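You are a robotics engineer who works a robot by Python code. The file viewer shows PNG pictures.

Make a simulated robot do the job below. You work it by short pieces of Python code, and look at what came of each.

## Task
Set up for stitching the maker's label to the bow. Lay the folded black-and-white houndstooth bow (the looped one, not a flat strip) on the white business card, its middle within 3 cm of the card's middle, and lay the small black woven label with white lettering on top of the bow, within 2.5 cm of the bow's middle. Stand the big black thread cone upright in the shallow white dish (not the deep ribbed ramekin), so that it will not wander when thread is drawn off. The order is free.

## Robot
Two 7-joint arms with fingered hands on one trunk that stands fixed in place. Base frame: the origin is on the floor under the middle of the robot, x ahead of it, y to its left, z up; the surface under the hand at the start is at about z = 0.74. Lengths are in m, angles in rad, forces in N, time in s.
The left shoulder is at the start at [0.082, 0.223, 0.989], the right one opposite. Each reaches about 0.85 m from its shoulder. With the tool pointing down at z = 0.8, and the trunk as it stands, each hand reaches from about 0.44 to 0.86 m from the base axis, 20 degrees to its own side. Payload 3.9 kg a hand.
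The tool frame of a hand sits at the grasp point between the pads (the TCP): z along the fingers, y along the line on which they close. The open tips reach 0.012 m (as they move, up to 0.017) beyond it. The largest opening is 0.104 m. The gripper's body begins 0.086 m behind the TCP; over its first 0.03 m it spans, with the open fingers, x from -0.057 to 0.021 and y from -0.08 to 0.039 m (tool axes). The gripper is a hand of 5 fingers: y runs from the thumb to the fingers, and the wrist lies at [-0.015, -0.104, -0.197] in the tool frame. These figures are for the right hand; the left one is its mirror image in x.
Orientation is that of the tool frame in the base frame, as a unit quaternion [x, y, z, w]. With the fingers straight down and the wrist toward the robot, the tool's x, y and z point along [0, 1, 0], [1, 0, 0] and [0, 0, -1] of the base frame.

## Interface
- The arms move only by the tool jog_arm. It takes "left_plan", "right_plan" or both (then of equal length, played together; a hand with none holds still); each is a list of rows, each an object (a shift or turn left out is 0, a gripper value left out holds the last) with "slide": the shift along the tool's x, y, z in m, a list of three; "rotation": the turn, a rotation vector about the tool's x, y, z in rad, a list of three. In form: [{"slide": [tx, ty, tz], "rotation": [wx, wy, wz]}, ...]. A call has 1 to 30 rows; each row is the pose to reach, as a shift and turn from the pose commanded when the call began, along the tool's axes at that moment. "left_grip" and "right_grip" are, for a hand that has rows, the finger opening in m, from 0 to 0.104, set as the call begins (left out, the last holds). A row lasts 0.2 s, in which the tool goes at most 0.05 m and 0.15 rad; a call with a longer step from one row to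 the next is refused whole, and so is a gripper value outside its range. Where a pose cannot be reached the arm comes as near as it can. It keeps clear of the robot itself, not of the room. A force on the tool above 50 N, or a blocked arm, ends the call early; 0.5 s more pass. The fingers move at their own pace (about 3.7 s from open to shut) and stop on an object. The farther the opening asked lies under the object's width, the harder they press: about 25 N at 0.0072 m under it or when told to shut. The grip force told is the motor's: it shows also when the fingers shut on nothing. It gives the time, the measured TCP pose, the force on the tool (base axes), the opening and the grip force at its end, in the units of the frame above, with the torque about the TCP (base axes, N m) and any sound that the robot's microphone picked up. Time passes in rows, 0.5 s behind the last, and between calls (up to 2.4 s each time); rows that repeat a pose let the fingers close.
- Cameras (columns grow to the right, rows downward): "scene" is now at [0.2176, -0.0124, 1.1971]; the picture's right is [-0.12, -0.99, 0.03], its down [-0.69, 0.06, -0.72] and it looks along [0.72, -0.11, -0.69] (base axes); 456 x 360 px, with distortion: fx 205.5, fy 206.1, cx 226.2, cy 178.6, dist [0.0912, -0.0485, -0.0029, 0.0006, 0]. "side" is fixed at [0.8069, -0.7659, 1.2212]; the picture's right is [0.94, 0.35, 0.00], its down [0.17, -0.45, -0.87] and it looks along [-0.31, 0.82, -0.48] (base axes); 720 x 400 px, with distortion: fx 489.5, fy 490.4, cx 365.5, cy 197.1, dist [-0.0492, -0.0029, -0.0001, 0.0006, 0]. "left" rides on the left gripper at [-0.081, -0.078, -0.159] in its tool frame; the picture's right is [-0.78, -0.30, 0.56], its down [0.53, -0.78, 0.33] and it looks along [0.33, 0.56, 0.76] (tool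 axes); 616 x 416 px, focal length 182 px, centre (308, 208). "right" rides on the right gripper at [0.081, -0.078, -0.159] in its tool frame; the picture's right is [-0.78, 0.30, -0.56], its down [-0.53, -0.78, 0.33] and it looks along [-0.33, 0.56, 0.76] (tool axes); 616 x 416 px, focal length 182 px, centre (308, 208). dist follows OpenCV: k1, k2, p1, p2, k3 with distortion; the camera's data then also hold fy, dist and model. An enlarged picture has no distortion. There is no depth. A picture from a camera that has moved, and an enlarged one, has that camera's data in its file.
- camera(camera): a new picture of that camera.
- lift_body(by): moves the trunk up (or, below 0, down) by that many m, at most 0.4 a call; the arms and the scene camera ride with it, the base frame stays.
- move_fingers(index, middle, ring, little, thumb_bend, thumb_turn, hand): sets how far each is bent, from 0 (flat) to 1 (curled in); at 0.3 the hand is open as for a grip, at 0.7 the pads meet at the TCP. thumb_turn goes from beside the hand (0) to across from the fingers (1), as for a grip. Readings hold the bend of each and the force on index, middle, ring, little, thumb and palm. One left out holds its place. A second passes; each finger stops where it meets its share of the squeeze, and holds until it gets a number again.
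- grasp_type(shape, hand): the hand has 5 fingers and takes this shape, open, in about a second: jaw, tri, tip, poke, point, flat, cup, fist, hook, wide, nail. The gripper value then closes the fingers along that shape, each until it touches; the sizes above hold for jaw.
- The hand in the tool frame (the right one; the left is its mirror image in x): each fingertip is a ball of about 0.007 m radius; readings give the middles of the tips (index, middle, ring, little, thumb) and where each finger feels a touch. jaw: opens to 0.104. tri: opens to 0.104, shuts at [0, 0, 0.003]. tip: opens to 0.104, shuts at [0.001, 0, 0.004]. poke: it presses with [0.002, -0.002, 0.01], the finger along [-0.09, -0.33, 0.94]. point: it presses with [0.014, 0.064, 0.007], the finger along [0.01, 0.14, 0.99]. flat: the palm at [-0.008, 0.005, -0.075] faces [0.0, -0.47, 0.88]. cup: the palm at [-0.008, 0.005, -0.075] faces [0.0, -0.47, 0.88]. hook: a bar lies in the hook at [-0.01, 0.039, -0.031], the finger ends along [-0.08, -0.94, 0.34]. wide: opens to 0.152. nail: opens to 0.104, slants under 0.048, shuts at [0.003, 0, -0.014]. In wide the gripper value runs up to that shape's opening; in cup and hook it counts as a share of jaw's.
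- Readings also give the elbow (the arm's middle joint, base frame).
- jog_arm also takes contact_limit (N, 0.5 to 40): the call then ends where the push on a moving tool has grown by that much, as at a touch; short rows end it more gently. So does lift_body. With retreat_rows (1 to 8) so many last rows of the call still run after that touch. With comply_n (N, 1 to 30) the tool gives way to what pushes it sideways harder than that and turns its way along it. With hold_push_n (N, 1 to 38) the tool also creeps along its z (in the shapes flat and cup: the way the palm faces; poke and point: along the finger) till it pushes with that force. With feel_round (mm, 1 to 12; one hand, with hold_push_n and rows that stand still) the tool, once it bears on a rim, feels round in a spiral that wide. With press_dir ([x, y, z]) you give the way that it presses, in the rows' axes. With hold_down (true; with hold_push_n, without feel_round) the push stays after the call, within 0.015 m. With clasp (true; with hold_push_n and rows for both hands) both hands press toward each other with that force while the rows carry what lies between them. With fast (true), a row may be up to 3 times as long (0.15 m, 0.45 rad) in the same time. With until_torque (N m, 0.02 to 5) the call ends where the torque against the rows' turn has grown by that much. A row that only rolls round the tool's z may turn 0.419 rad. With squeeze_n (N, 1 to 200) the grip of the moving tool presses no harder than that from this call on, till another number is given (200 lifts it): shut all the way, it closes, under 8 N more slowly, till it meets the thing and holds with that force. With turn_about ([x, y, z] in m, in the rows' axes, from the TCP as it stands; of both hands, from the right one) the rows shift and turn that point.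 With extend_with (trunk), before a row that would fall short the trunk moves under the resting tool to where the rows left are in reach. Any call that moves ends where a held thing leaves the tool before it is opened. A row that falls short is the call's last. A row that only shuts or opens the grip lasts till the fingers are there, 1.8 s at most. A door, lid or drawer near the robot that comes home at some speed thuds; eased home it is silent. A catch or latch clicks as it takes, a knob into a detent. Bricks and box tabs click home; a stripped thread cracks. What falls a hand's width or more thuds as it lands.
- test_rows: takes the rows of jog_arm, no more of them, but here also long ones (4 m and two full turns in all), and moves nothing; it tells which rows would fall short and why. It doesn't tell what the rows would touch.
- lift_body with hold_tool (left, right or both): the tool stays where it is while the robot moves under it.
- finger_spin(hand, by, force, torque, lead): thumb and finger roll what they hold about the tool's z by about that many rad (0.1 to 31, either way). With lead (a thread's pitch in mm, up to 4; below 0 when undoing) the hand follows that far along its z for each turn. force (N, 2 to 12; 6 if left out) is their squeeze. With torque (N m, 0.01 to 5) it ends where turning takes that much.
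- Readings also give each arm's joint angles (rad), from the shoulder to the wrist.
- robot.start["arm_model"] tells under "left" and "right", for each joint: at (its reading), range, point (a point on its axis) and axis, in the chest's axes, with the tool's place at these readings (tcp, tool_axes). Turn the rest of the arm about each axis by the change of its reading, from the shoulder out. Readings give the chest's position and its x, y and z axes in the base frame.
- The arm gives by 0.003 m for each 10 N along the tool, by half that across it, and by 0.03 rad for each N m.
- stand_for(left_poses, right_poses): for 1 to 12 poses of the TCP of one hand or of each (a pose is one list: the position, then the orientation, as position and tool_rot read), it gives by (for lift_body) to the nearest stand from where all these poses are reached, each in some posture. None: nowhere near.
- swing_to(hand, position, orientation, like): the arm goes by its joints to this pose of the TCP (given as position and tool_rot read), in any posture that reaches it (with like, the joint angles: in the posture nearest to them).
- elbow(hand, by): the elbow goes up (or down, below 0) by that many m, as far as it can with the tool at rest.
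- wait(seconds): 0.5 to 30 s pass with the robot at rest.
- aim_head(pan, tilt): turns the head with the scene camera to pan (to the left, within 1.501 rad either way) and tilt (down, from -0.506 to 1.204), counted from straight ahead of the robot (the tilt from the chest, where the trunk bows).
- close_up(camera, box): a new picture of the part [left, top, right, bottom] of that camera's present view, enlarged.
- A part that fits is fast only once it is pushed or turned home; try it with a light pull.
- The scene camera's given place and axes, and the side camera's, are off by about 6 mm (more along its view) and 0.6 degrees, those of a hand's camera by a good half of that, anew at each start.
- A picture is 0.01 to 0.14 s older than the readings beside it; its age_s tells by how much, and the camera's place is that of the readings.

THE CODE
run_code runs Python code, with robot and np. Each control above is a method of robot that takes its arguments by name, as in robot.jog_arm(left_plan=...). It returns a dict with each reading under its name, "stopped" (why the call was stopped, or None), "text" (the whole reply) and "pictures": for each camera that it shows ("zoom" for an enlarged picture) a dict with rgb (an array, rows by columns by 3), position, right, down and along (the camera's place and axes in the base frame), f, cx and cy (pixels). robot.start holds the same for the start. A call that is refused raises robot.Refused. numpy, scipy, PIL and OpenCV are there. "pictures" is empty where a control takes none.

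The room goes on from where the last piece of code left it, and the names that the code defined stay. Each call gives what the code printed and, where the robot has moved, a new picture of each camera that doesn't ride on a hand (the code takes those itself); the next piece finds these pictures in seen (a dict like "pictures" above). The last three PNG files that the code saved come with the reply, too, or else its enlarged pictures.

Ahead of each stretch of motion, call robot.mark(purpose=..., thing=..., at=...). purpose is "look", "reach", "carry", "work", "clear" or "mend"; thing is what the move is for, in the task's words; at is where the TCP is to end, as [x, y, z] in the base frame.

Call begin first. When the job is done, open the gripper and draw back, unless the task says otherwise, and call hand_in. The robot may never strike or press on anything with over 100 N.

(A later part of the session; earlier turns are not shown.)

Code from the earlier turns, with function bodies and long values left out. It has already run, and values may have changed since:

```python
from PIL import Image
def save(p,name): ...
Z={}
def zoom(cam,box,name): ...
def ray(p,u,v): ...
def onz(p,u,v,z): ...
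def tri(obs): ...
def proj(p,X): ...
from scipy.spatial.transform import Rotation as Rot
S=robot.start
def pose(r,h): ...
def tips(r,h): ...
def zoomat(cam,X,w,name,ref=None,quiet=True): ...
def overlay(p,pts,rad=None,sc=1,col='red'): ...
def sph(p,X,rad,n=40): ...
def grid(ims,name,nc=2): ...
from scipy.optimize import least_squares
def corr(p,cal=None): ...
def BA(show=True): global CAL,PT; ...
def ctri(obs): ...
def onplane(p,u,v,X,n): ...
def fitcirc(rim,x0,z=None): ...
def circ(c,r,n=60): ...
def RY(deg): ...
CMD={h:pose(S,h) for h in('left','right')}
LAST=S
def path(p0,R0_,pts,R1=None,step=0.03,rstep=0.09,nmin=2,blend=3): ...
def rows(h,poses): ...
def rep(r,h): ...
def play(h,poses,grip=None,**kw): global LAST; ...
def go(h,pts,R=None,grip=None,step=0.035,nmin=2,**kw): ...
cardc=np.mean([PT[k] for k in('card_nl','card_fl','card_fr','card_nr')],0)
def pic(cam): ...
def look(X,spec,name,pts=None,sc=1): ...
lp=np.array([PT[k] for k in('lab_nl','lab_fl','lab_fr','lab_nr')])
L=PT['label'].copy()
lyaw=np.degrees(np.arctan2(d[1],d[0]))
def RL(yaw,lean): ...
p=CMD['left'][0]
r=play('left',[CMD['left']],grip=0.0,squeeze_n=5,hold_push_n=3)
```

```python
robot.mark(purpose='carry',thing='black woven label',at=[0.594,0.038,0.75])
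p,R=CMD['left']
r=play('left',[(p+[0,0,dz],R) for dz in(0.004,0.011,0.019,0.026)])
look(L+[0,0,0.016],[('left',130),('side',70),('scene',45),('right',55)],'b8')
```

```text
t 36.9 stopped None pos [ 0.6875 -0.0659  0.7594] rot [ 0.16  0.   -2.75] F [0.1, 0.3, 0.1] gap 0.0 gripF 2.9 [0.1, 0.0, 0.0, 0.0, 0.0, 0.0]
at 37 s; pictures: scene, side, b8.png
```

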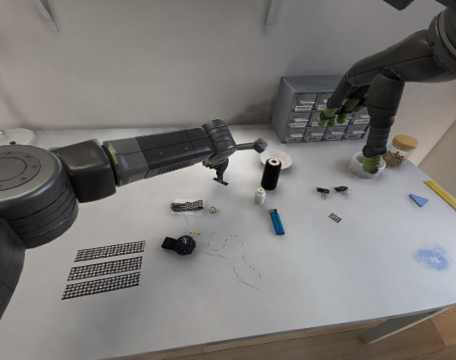

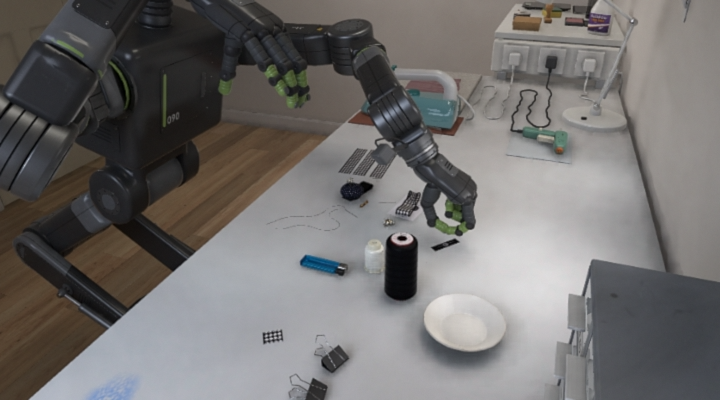

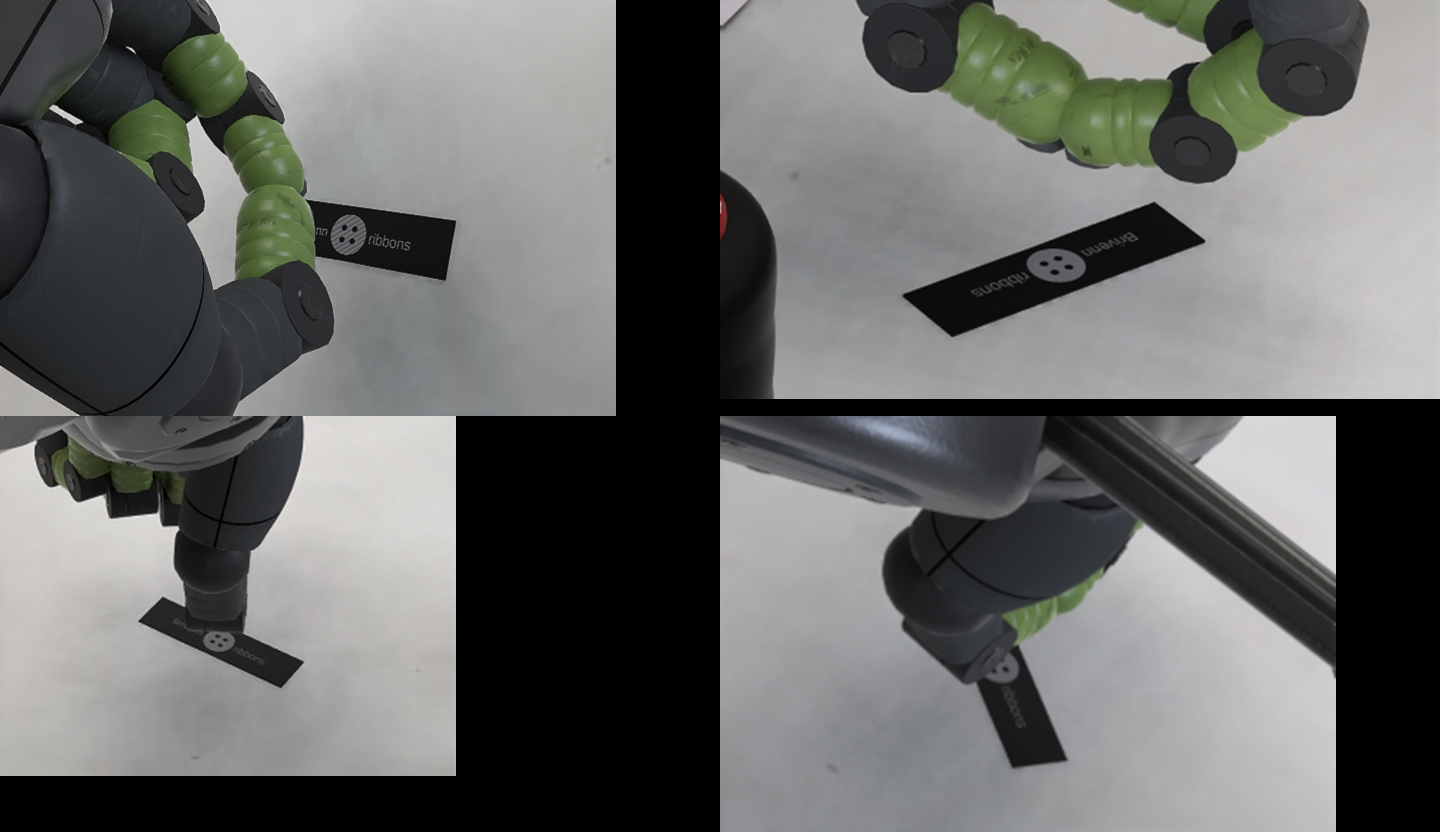

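```python
def crop(n,box,sc):
    im=Image.fromarray(np.asarray(Z[n]['rgb']).astype(np.uint8)).crop(box);a=np.asarray(im).astype(float)/255
    im=Image.fromarray((255*a**0.6).astype(np.uint8));return im.resize((im.width*sc,im.height*sc),Image.BICUBIC)
grid([crop('b3_side',(250,150,470,350),3),crop('b4_side',(250,150,470,350),3),crop('b7_side',(160,130,420,330),3),crop('b7_left',(210,110,480,310),3)],'c1.png')
grid([crop('b3_right',(160,90,480,340),3),crop('b3_scene',(80,110,380,250),3),crop('b1_side',(270,140,430,280),5),crop('a1_side',(200,30,540,180),3)],'c2.png')
print('b7 ends',ctri([('b7_left',463,199),('b7_side',231,308),('b7_scene',315,221),('b7_right',371,326)]),ctri([('b7_left',450,277),('b7_side',172,260),('b7_scene',291,249),('b7_right',311,335)]))
print('b8 ends',ctri([('b8_left',456,221),('b8_side',232,336),('b8_scene',304,246),('b8_right',347,344)]),ctri([('b8_left',446,280),('b8_side',183,295),('b8_scene',281,271),('b8_right',293,351)]))
print(ctri([('b8_side',435,202),('b8_scene',138,205)]),ctri([('b8_side',485,241),('b8_scene',163,181)]))
look(tips(r,'left')[[0,4]].mean(0),[('side',45),('left',60)],'c3')
```

```text
b7 ends (array([ 0.6771, -0.0927,  0.7402]), array([0.0011, 0.0005, 0.0006, 0.0002])) (array([ 0.6665, -0.0845,  0.7404]), array([0.0012, 0.0005, 0.0005, 0.0003]))
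b8 ends (array([ 0.6746, -0.0921,  0.7401]), array([0.0016, 0.0007, 0.0009, 0.0003])) (array([ 0.6643, -0.0836,  0.7402]), array([0.0017, 0.0008, 0.0011, 0.0002]))
(array([ 0.6979, -0.0409,  0.7405]), array([0.0001, 0.0001])) (array([ 0.7083, -0.0498,  0.7405]), array([0.0001, 0.0001]))
at 37 s; pictures: c1.png, c3.png
```

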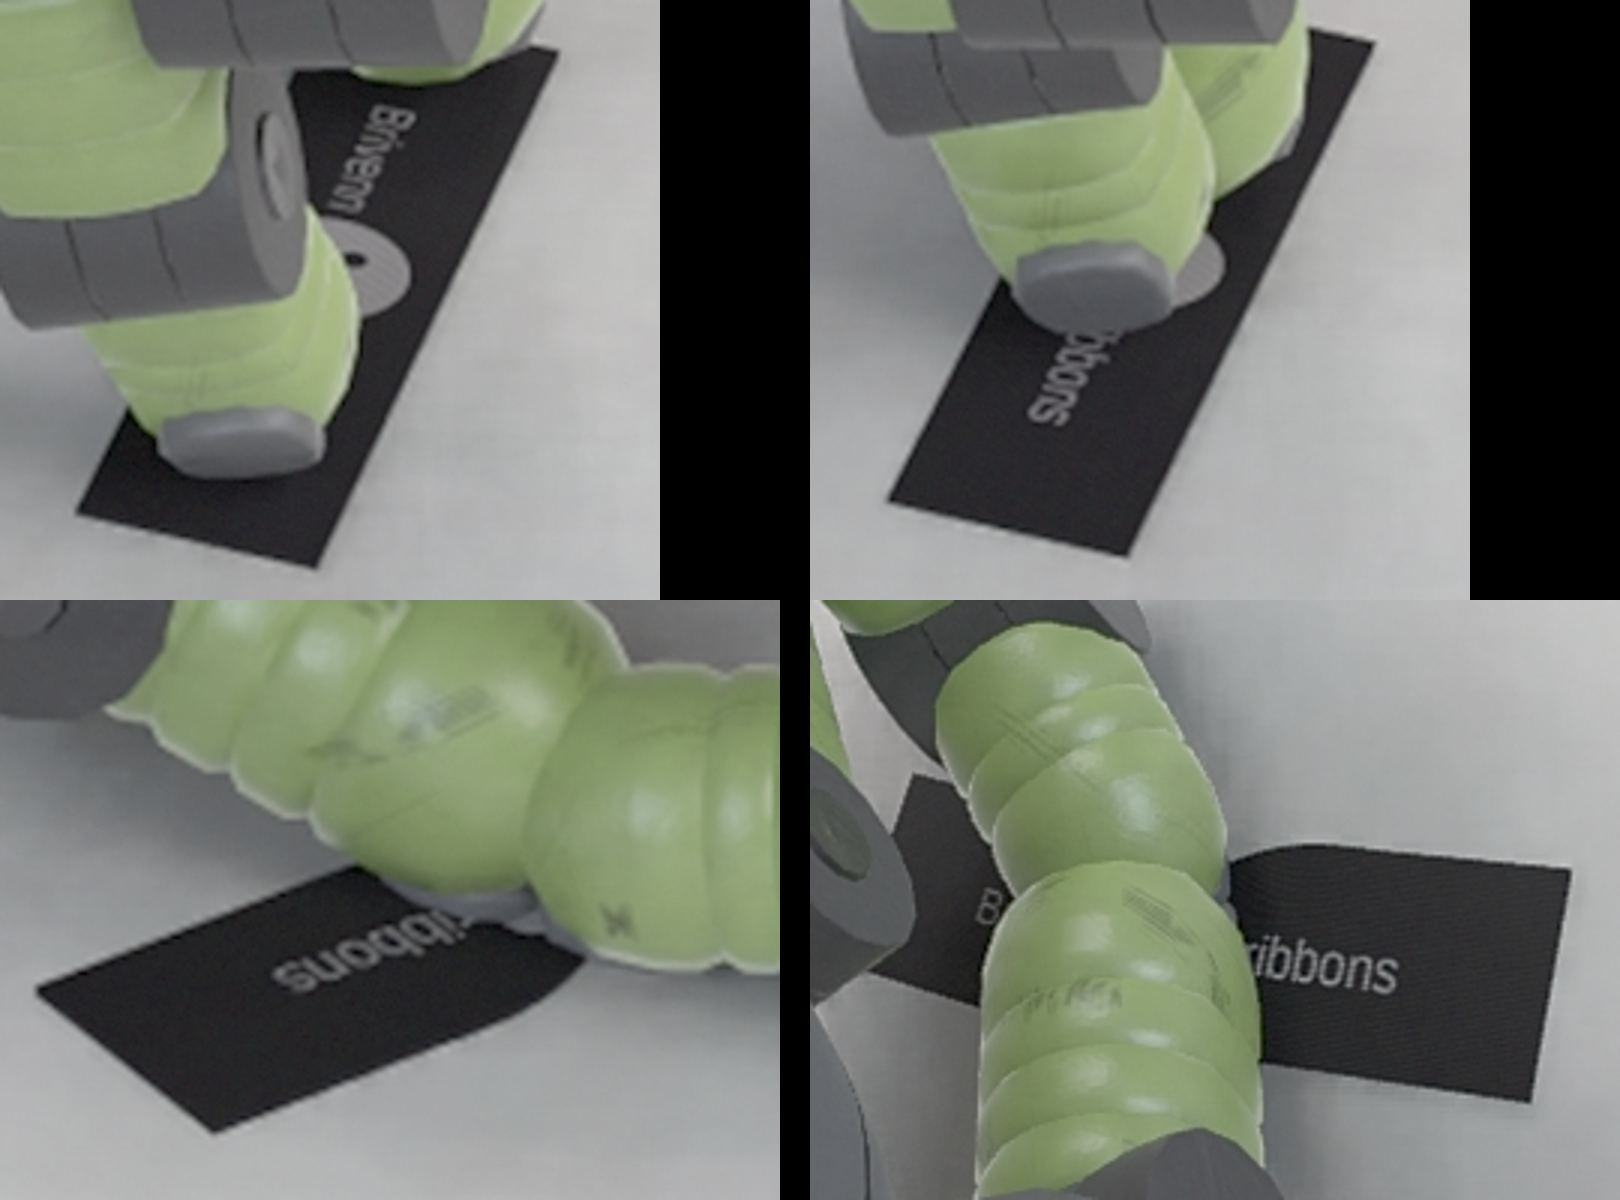

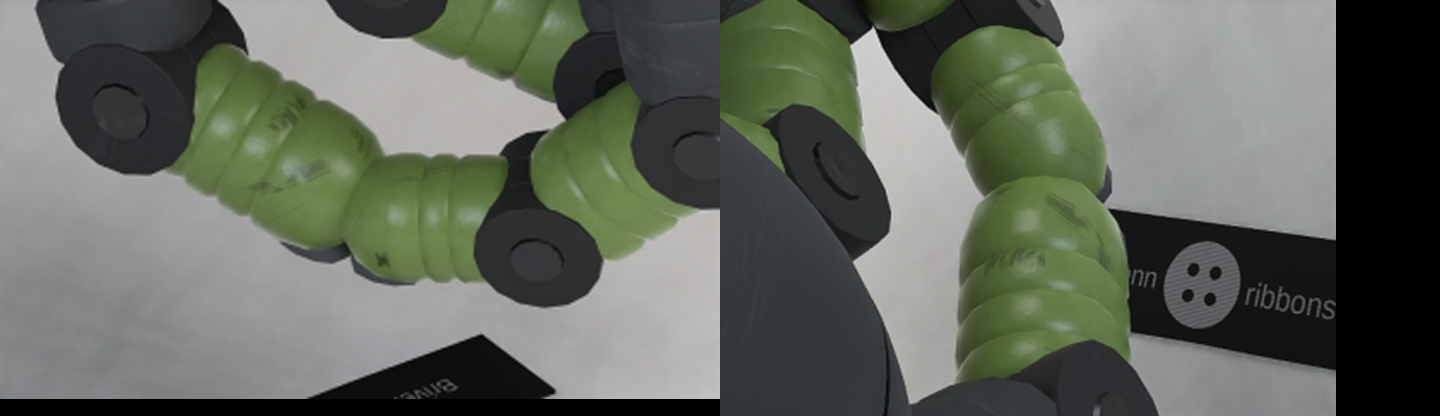

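```python
lp=np.array([[0.6746,-0.0921,0.7405],[0.6643,-0.0836,0.7405],[0.6979,-0.0409,0.7405],[0.7083,-0.0498,0.7405]])
L=lp.mean(0);d=(lp[2]+lp[3]-lp[0]-lp[1])/2;lyaw=np.degrees(np.arctan2(d[1],d[0]));print(L,lyaw,np.linalg.norm(d));ld=d/np.linalg.norm(d)
print('hand cam',onz(corr('b8_left'),456,221,0.7405),onz(corr('b8_left'),446,280,0.7405),onz(corr('b8_left'),349,235,0.7405))
tr=robot.test_rows(left_plan=rows('left',[(np.r_[L[:2],0.75],RY(lyaw)),(np.r_[L[:2],0.73],RY(lyaw)),(np.r_[L[:2],0.73]-0.012*ld,RY(lyaw)),(np.r_[L[:2],0.78],RY(lyaw)),(np.array([0.594,0.04,0.78]),RY(82)),(np.array([0.594,0.04,0.745]),RY(82))]));print(tr['text'])
```

```text
[ 0.6863 -0.0666  0.7405] 51.62906171011875 0.054208601715963894
hand cam [ 0.6744 -0.0938  0.7405] [ 0.6641 -0.0855  0.7405] [ 0.6862 -0.0684  0.7405]
left hand would fall short: row 1, 2, 3, 4 (row 1: joint 2 at its end (1 is at the shoulder); short by 0.002 m and 0.122 rad; another posture of the arm reaches the last pose; with extend_with the robot looks for a place from which the rows are in reach)
left fingertips at the last pose, as now bent (base frame): [[0.599, 0.044, 0.758], [0.586, 0.038, 0.8], [0.569, 0.038, 0.807], [0.557, 0.038, 0.812], [0.596, 0.034, 0.759]]
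at 37 s; pictures: scene, side
```

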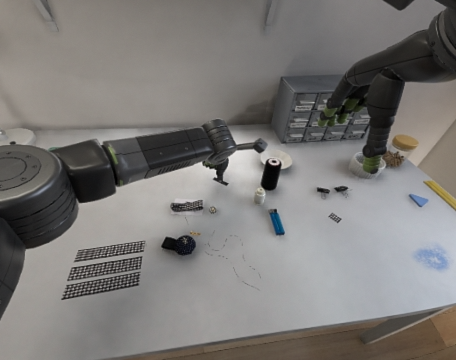

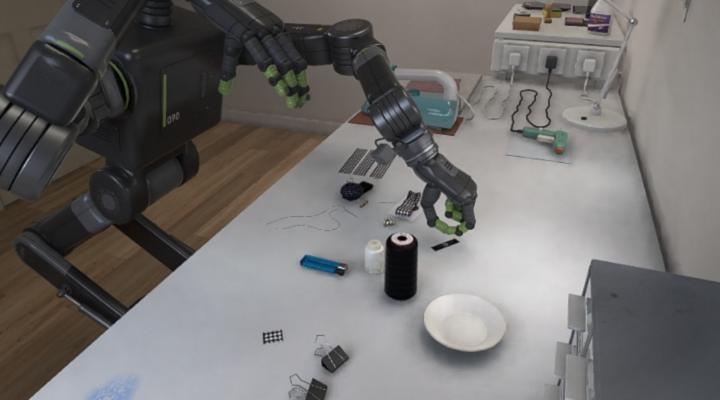

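```python
tr=robot.test_rows(right_plan=rows('right',[(np.array([.65,-.208,0.88]),RY(0)),(np.array([.65,-.208,0.81]),RY(0)),(np.array([.754,-.26,0.86]),RY(0)),(np.array([.754,-.26,0.812]),RY(0)),(np.array([.754,-.26,0.88]),RY(0)),(np.r_[L[:2],0.86],RY(lyaw)),(np.r_[L[:2],0.73],RY(lyaw)),(np.r_[L[:2],0.78],RY(lyaw)),(np.array([0.594,0.04,0.78]),RY(82)),(np.array([0.594,0.04,0.745]),RY(82))]),left_plan=rows('left',[(np.array([0.6,0.26,0.87]),RY(-3))]*10));print(tr['text'])
```

```text
right hand would fall short: row 6, 7, 8, 9, 10 (row 6: joint 7 at its end (1 is at the shoulder); short by 0.093 m and 0.401 rad; the last pose is in reach with the trunk moved by 0.1 m; with extend_with the robot looks for a place from which the rows are in reach)
left fingertips at the last pose, as now bent (base frame): [[0.605, 0.255, 0.883], [0.598, 0.268, 0.925], [0.596, 0.285, 0.932], [0.595, 0.297, 0.937], [0.594, 0.258, 0.884]]
right fingertips at the last pose, as now bent (base frame): [[0.595, 0.098, 0.744], [0.612, 0.096, 0.743], [0.629, 0.094, 0.747], [0.643, 0.09, 0.766], [0.585, -0.019, 0.745]]
at 37 s; pictures: scene, side
```

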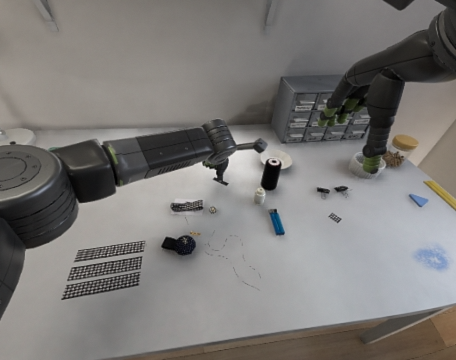

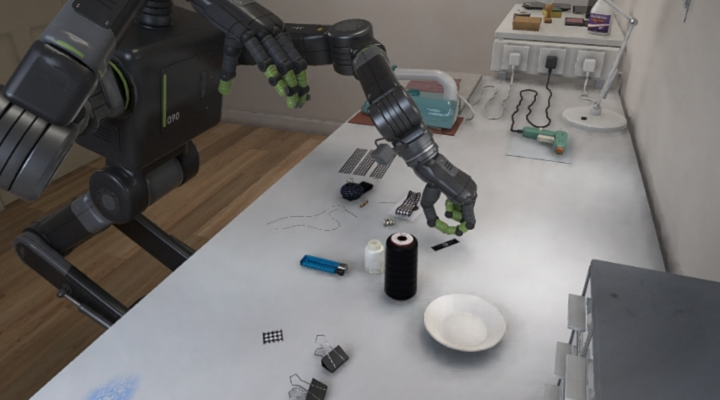

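```python
AM=S['arm_model']
def fk(h,q,r=None):
    m=AM[h];r=r or LAST;R=np.eye(3);t=np.zeros(3);pts=[]
    for i in range(7):
        a=np.array(m['axis'][i]);p=np.array(m['point'][i]);pts.append(R@p+t)
        Ri=Rot.from_rotvec(a*(q[i]-m['at'][i])).as_matrix();t=t+R@(p-Ri@p);R=R@Ri
    C=np.array(r['chest axes']).T;c=np.array(r['chest position'])
    return c+C@(R@np.array(m['tcp'])+t),C@R@np.array(m['tool_axes']).T,[c+C@p for p in pts]
for h in('left','right'):print(fk(h,LAST[h+'_joint angles'])[:2],LAST[h+'_position'],LAST[h+'_joint angles'])
def ik(h,p,R,q0):
    lo,hi=np.array(AM[h]['range']).T;q0=np.clip(q0,lo+1e-3,hi-1e-3)
    def res(q):
        a,B,_=fk(h,q);return np.r_[a-p,0.2*Rot.from_matrix(B@R.T).as_rotvec(),1e-4*(q-q0)]
    s=least_squares(res,q0,bounds=(lo,hi));return s.x,np.linalg.norm(s.fun[:6])
for yaw in(20,30,35,40,45,52):
    print(yaw,ik('left',np.r_[L[:2],0.733],RY(yaw),np.array(LAST['left_joint angles'])))
    print('   ',robot.test_rows(left_plan=rows('left',[(np.r_[L[:2],0.75],RY(yaw)),(np.r_[L[:2],0.732],RY(yaw))]))['text'].split('\n')[0])
def PQ(p,R):return np.r_[p,Rot.from_matrix(R).as_quat()].tolist()
print(robot.stand_for(left_poses=[PQ(np.r_[L[:2],0.733],RY(lyaw))])['text'])
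print(robot.stand_for(right_poses=[PQ(np.r_[L[:2],0.733],RY(lyaw))])['text'])
for q0 in (LAST['right_joint angles'],[1.7,.5,-1,1.2,1.3,-1.3,0.5]):
  for p,yaw in((np.r_[L[:2],0.733],52),([0.594,0.04,0.745],82),([.65,-.208,0.81],0),([.754,-.26,0.812],0)):
    q,e=ik('right',np.array(p),RY(yaw),np.array(q0));print(p,yaw,q,round(e,4),fk('right',q)[2][3])
```

```text
(array([ 0.6863, -0.0659,  0.7616]), array([[ 0.0494,  0.9988,  0.001 ],
       [ 0.9988, -0.0494,  0.0021],
       [ 0.0021,  0.0009, -1.    ]])) [0.6875, -0.0659, 0.7594] [1.881, -0.007, -1.785, 1.037, 1.131, -1.096, 1.169]
(array([ 0.4523, -0.2234,  1.0338]), array([[ 0.0011,  0.9999,  0.0001],
       [ 1.    , -0.0012,  0.0008],
       [ 0.0008,  0.0001, -0.9999]])) [0.4555, -0.2222, 1.0324] [1.981, 0.871, -0.836, 2.063, -1.7, 2.014, -2.094]
20 (array([ 1.8293, -0.1605, -1.831 ,  0.8483,  1.0887, -1.2776,  1.5053]), np.float64(3.0144215748957835e-08))
    every row is in reach
30 (array([ 1.8143, -0.2441, -1.8335,  0.7111,  1.1039, -1.3635,  1.5943]), np.float64(4.8979116447581e-08))
    every row is in reach
35 (array([ 1.8026, -0.2946, -1.8334,  0.6189,  1.112 , -1.4012,  1.625 ]), np.float64(7.04974849925146e-08))
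    every row is in reach
40 (array([ 1.7857, -0.3569, -1.8304,  0.4979,  1.1168, -1.4331,  1.6405]), np.float64(1.20411785289685e-07))
    every row is in reach
45 (array([ 1.7134, -0.4014, -1.5712,  0.3958,  0.8429, -1.507 ,  1.6328]), np.float64(0.0023155920735569444))
    left hand would fall short: row 2 (row 2: joint 2 at its end (1 is at the shoulder); short by 0.009 m and 0.0 rad; the last pose is in reach with the trunk moved by -0.1 m; with extend_with the robot looks for a place from which the rows are in reach)
52 (array([ 1.7139, -0.4014, -1.571 ,  0.4   ,  0.8495, -1.5519,  1.7378]), np.float64(0.010831121435729368))
    left hand would fall short: row 1, 2 (row 1: joint 2 at its end (1 is at the shoulder); short by 0.002 m and 0.122 rad; the last pose is in reach with the trunk moved by -0.05 m; with extend_with the robot looks for a place from which the rows are in reach)
by: -0.1
by: -0.1
[ 0.6863 -0.0666  0.733 ] 52 [ 1.9285  0.4303 -1.953   1.3211 -1.571   0.5924 -3.002 ] 0.0322 [ 0.388  -0.3446  1.0125]
[0.594, 0.04, 0.745] 82 [ 2.1438  0.2551 -2.2048  1.6122 -1.5709  0.33   -3.002 ] 0.0607 [ 0.3922 -0.292   1.0778]
[0.65, -0.208, 0.81] 0 [ 1.5656  0.7198 -1.1329  1.6258 -2.2311  1.3938 -2.3273] 0.0 [ 0.335  -0.427   0.9303]
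[0.754, -0.26, 0.812] 0 [ 1.6712  0.5453 -1.1568  1.0257 -2.1321  1.1906 -2.6961] 0.0 [ 0.3707 -0.379   0.9519]
[ 0.6863 -0.0666  0.733 ] 52 [ 1.4965  0.361  -1.1188  1.1044  1.3212 -1.0899 -0.2977] 0.0 [ 0.3821 -0.3235  0.8957]
[0.594, 0.04, 0.745] 82 [ 1.474   0.2298 -1.1119  1.234   1.4558 -1.2379 -0.5791] 0.0 [ 0.3895 -0.2818  0.8857]
[0.65, -0.208, 0.81] 0 [ 1.5685  0.721  -1.1378  1.6257  0.9124 -1.3914  0.816 ] 0.0 [ 0.335  -0.4273  0.931 ]
[0.754, -0.26, 0.812] 0 [ 1.6736  0.5464 -1.163   1.0257  1.0134 -1.1881  0.4471] 0.0 [ 0.3706 -0.3792  0.9525]
at 37 s; pictures: scene, side
```

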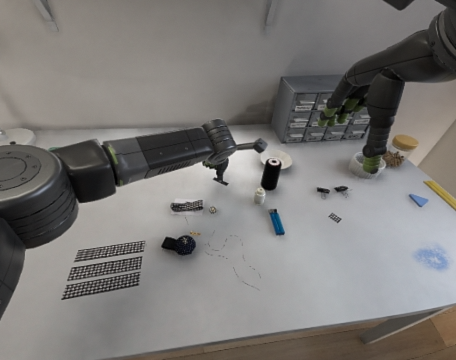

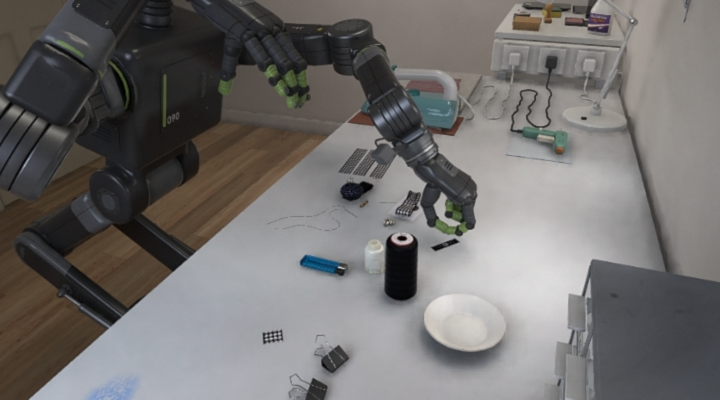

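```python
robot.mark(purpose='mend',thing='black woven label',at=[float(L[0]),float(L[1]),0.745])
r=robot.lift_body(by=-0.1,hold_tool='left');LAST=r;print(r['text'])
CMD['left']=(pose(r,'left')[0],CMD['left'][1]);CMD['right']=pose(r,'right')
tr=robot.test_rows(left_plan=rows('left',[(np.r_[L[:2],0.75],RY(lyaw)),(np.r_[L[:2],0.73],RY(lyaw)),(np.r_[L[:2],0.73]-0.012*ld,RY(lyaw)),(np.r_[L[:2],0.78],RY(lyaw)),(np.array([0.594,0.04,0.78]),RY(82)),(np.array([0.594,0.04,0.745]),RY(82))]));print(tr['text'])
```

```text
time_s: 39.2
left_position: [0.6884, -0.0664, 0.759]
left_tool_rot: [0.724, 0.69, 0.002, -0.001]
left_force: [-0.7, -0.8, -0.2]
left_wrist_torque: [0.01, -0.01, -0.04]
left_finger_gap: 0.0
left_finger_force: 2.9
left_shape: nail
left_bend: [0.76, 0.97, 0.99, 1.0, 0.5, 1.0]
left_finger forces: [0.0, 0.0, 0.1, 0.0, 0.0, 0.0]
left_fingertips: [[-0.0053, 0.0047, -0.0145], [0.0077, -0.0027, -0.0548], [0.0258, -0.0056, -0.0611], [0.0365, -0.0074, -0.0664], [-0.001, -0.0069, -0.0166]]
left_joint angles: [2.309, 0.084, -1.625, 1.295, 1.227, -1.361, 1.213]
left_elbow: [0.4533, 0.2289, 0.9421]
right_position: [0.4546, -0.2233, 0.932]
right_tool_rot: [0.707, 0.707, 0.0, -0.002]
right_force: [0.3, 0.0, 0.5]
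right_wrist_torque: [0.03, 0.01, 0.01]
right_finger_gap: 0.1038
right_finger_force: 0.0
right_shape: jaw
right_bend: [0.3, 0.3, 0.3, 0.3, 0.3, 0.97]
right_finger forces: [0.0, 0.0, 0.0, 0.0, 0.1, 0.0]
right_fingertips: [[0.0056, 0.0578, 0.0031], [-0.0106, 0.0592, 0.0043], [-0.0274, 0.0588, 0.0004], [-0.0423, 0.0571, -0.0186], [0.0002, -0.0586, 0.0025]]
right_joint angles: [2.447, 0.939, -0.935, 2.119, -1.466, 2.018, -1.981]
right_elbow: [0.3249, -0.4788, 0.9496]
trunk travel left (down, up): [-0.023, 0.369]
chest position: [0.1061, -0.0015, 0.8763]
chest axes: [[0.8871, 0.0007, -0.4617], [0.0001, 1.0, 0.0016], [0.4617, -0.0014, 0.8871]]
head pan, tilt: [-0.126, 0.503]
every row is in reach
left fingertips at the last pose, as now bent (base frame): [[0.6, 0.044, 0.759], [0.586, 0.038, 0.799], [0.569, 0.038, 0.806], [0.558, 0.038, 0.812], [0.595, 0.033, 0.761]]
at 39 s; pictures: scene, side
```

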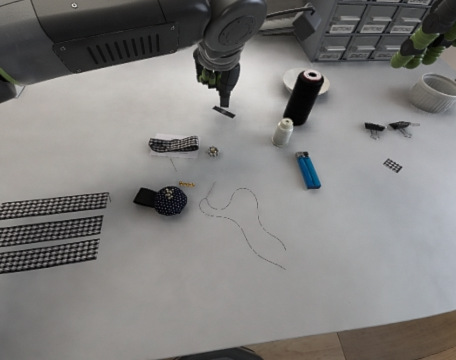

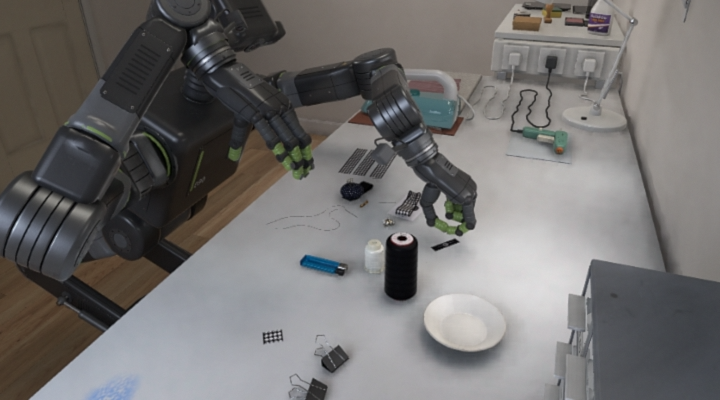

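```python
RLab=RY(lyaw);T=L+0.005*ld+0.0025*RLab[:,0]
robot.mark(purpose='reach',thing='black woven label',at=[float(T[0]),float(T[1]),0.734])
r=play('left',path(*CMD['left'],[[T[0],T[1],0.743]],RLab,rstep=0.14),grip=0.046)
def rel(r):
    print('tips along/across/z',[np.round([1000*(x-L)@ld,1000*(x-L)@RLab[:,0],1000*(x[2]-0.74)],1).tolist() for x in tips(r,'left')[[0,4]]],r['left_fingertips'][0],r['left_fingertips'][4],r.get('left_touch'))
rel(r);print(r['left_joint angles'])
look(L+[0,0,0.008],[('left',160),('side',90),('scene',60),('right',70)],'c4',pts=np.vstack([lp,tips(r,'left')[[0,4]]]))
```

```text
t 41.5 stopped None pos [ 0.6865 -0.061   0.7429] rot [ 0.    0.17 51.36] F [-1.0, 0.0, 0.4] gap 0.0462 gripF 0.0 [0.1, 0.0, 0.0, 0.0, 0.0, 0.0]
tips along/across/z [[34.3, 1.9, 16.8], [-26.1, 2.7, 17.5]] [-0.0012, 0.0297, -0.014] [-0.0007, -0.0307, -0.0145] None
[2.253, -0.244, -1.621, 0.829, 1.171, -1.854, 1.864]
at 42 s; pictures: scene, side, c4.png
```

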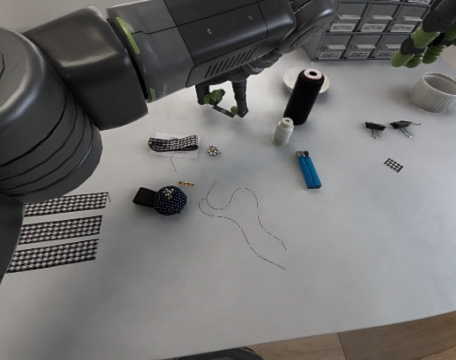

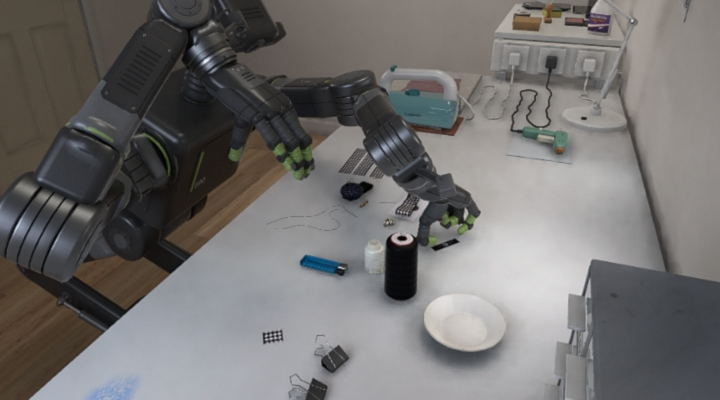

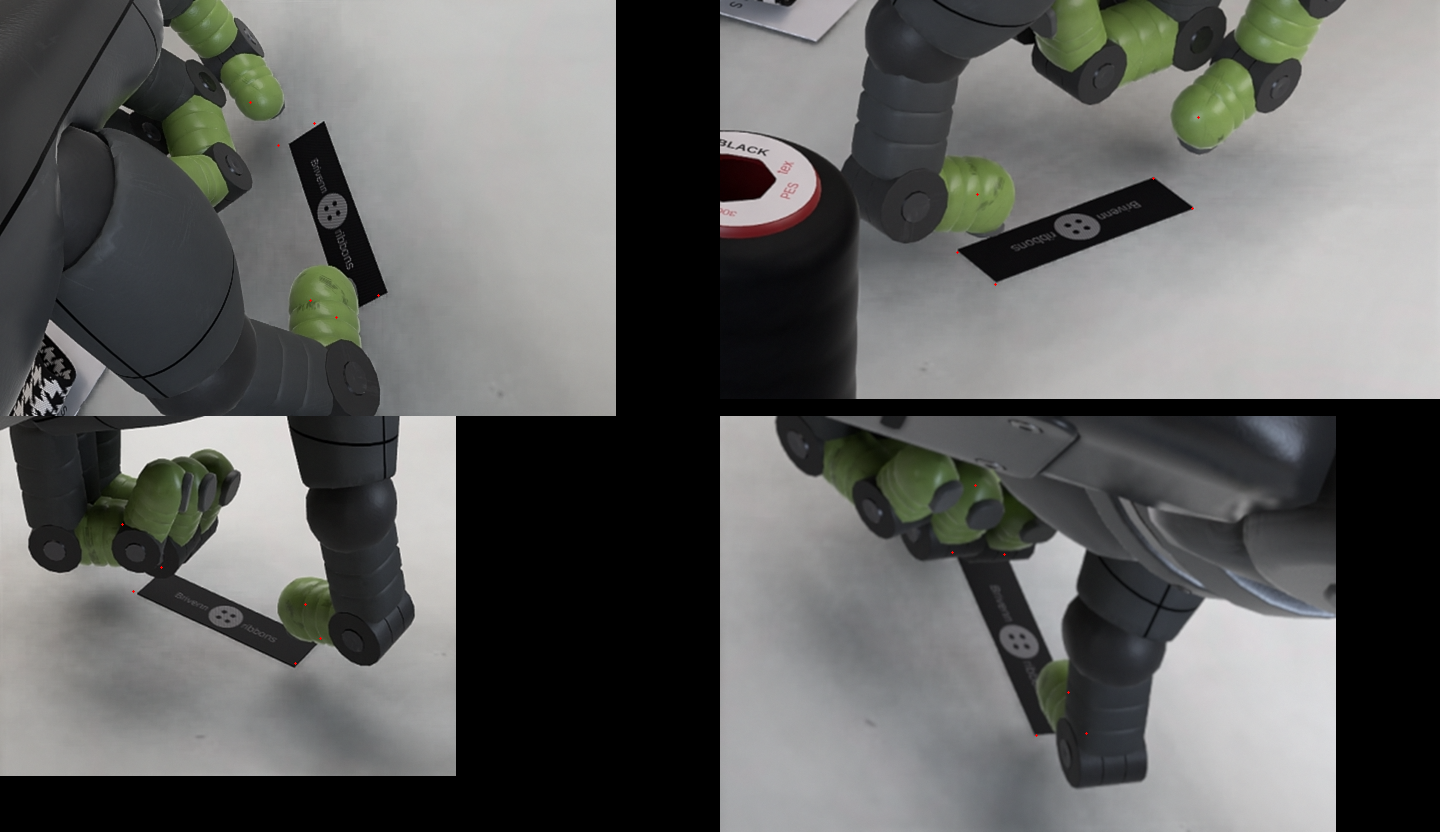

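```python
p=CMD['left'][0]-0.0022*RLab[:,0]+0.0007*ld
r=go('left',[[p[0],p[1],0.736]],step=0.005,contact_limit=3)
r=play('left',[CMD['left']]*5,hold_push_n=4)
rel(r)
look(L+[0,0,0.006],[('left',150),('side',70),('scene',55),('right',60)],'c5')
```

```text
t 42.6 stopped None pos [ 0.6902 -0.062   0.7361] rot [ 0.    0.17 51.93] F [0.0, 0.5, 0.1] gap 0.0462 gripF 0.0 [0.0, 0.0, 0.1, 0.0, 0.0, 0.0]
t 43.7 stopped None pos [ 0.689  -0.063   0.7337] rot [-0.08  0.08 51.93] F [-0.5, -0.1, 4.9] gap 0.0461 gripF 0.1 [1.6, 0.0, 0.0, 0.0, 0.8, 0.0]
tips along/across/z [[34.2, -0.9, 7.6], [-26.2, -0.8, 8.3]] [-0.0012, 0.0297, -0.014] [-0.0007, -0.0307, -0.0145] [[-0.0048, 0.0275, -0.0056], None, None, None, [0.0017, -0.0259, -0.0059]]
at 44 s; pictures: scene, side, c5.png
```

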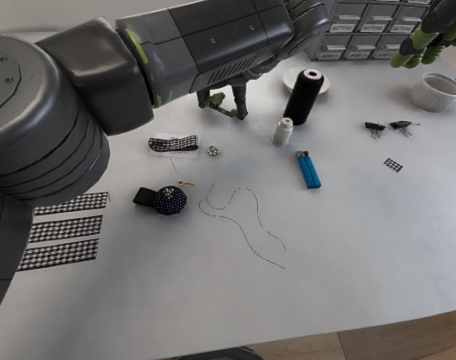

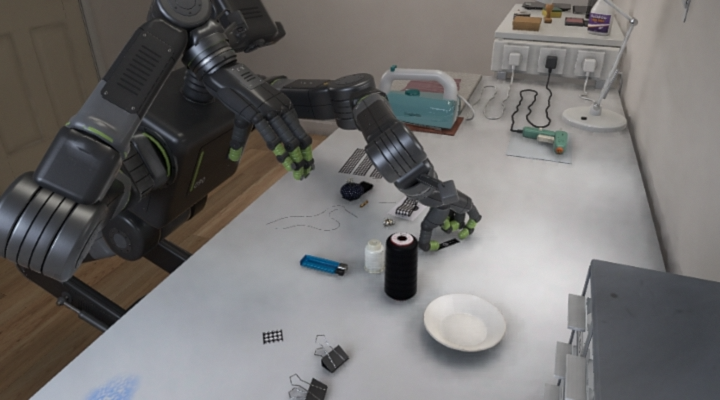

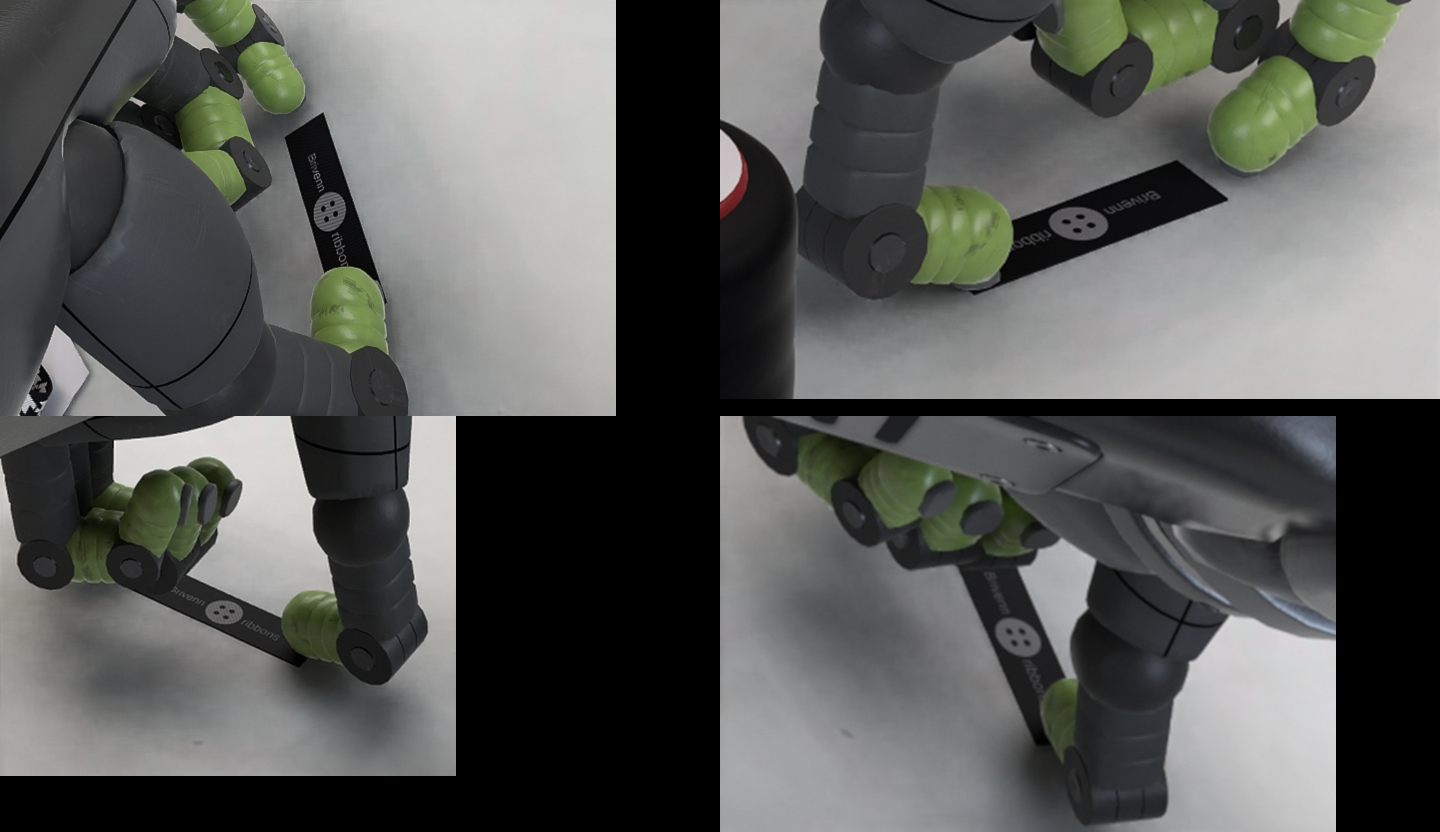

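```python
p,R=CMD['left']
dv=-0.005*ld+0.001*RLab[:,0]
robot.mark(purpose='work',thing='black woven label',at=(p+dv).tolist())
r=play('left',[(p+dv*k/5,R) for k in range(1,6)],grip=0.020,squeeze_n=8,hold_push_n=4)
rel(r)
look(L+[0,0,0.006],[('left',150),('side',70),('scene',55),('right',60)],'c6')
```

```text
t 45.3 stopped None pos [ 0.6861 -0.0649  0.7312] rot [ 0.    0.17 51.93] F [-0.4, 0.1, 3.4] gap 0.0152 gripF 2.8 [2.2, 0.0, 0.0, 0.0, 0.0, 0.0]
tips along/across/z [[15.0, -1.4, 7.2], [-10.9, -1.9, 8.2]] [-0.0026, 0.0137, -0.016] [-0.003, -0.0122, -0.017] [[-0.0056, 0.016, -0.0098], None, None, None, None]
at 45 s; pictures: scene, side, c6.png
```

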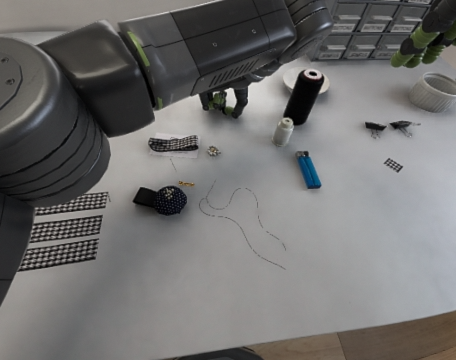

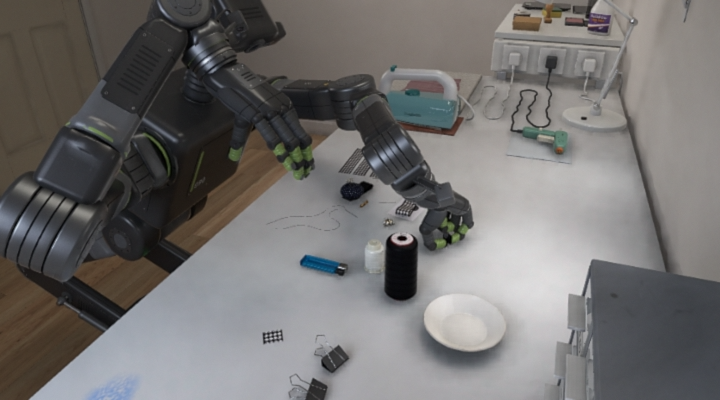

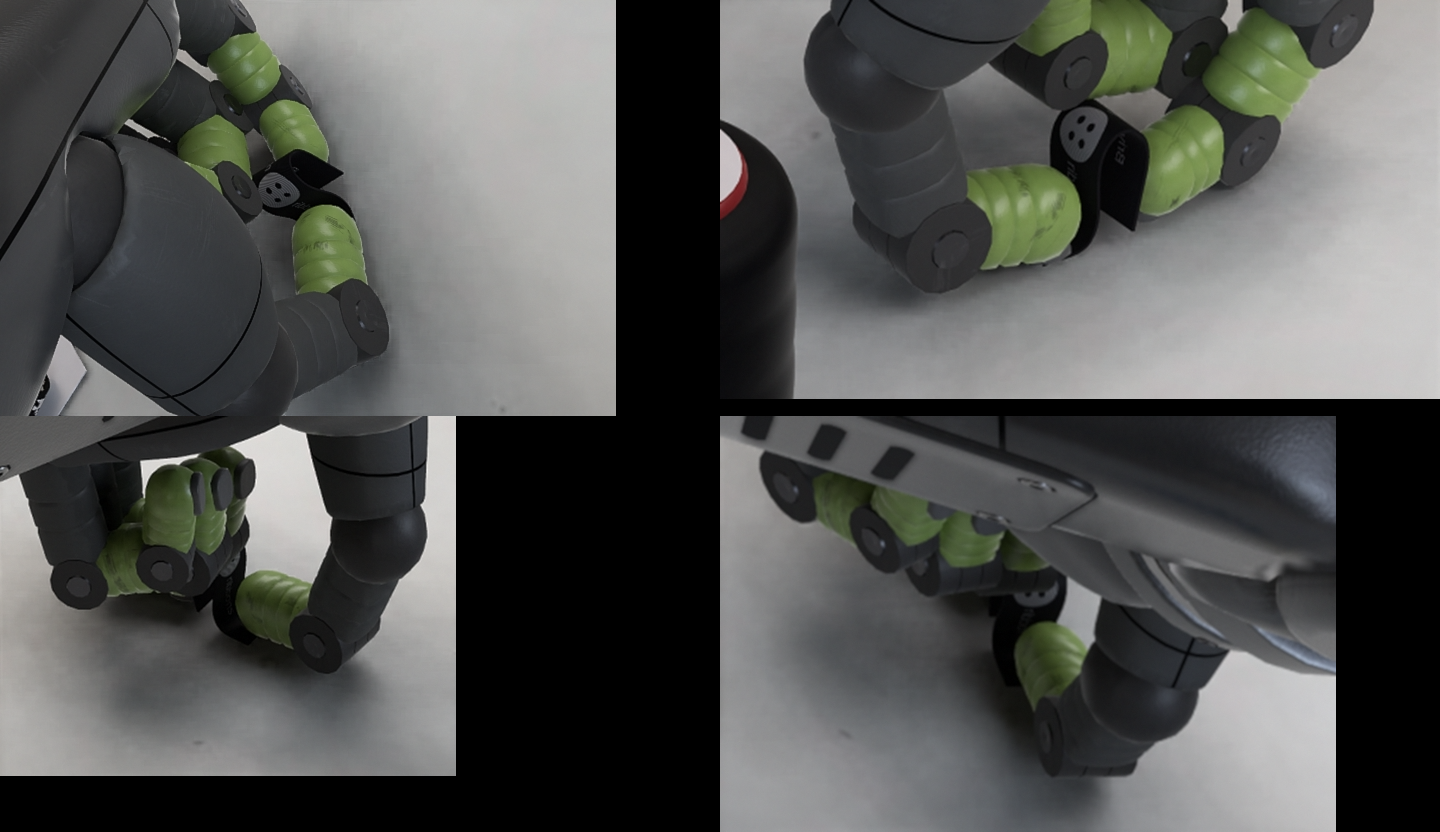

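```python
r=play('left',[CMD['left']],grip=0.0,squeeze_n=5,hold_push_n=3)
rel(r)
look(L+[0,0,0.008],[('left',130),('side',70),('scene',55),('right',60)],'c7')
robot.mark(purpose='carry',thing='black woven label',at=[0.593,0.038,0.75])
p,R=CMD['left']
r=play('left',[(p+[0,0,dz],R) for dz in(0.004,0.011,0.019,0.027,0.034)])
rel(r)
look(L+[0,0,0.036],[('left',130),('side',80),('scene',65),('right',70)],'c8')
look(cardc+[0,0.0,0.008],[('left',110),('side',80),('scene',70),('right',80)],'c9')
```

```text
t 46.0 stopped None pos [ 0.6865 -0.0653  0.7316] rot [ 0.08  0.08 51.93] F [0.2, 0.7, 2.8] gap 0.0105 gripF 5.2 [2.8, 0.0, 0.1, 0.0, 0.0, 0.0]
tips along/across/z [[11.1, -3.1, 7.5], [-7.6, -1.8, 8.4]] [-0.0038, 0.0099, -0.0159] [-0.0024, -0.0088, -0.0168] [[-0.007, 0.0134, -0.0092], None, None, None, None]
t 47.6 stopped None pos [ 0.6863 -0.0663  0.7641] rot [ 0.17  0.17 51.93] F [0.7, 0.1, -0.9] gap 0.0028 gripF 5.6 [0.1, 0.0, 0.0, 0.1, 0.1, 0.0]
tips along/across/z [[8.0, -3.0, 39.5], [-6.7, -3.0, 39.6]] [-0.0031, 0.0077, -0.0154] [-0.0031, -0.007, -0.0155] None
at 48 s; pictures: scene, side, c7.png, c8.png, c9.png
```

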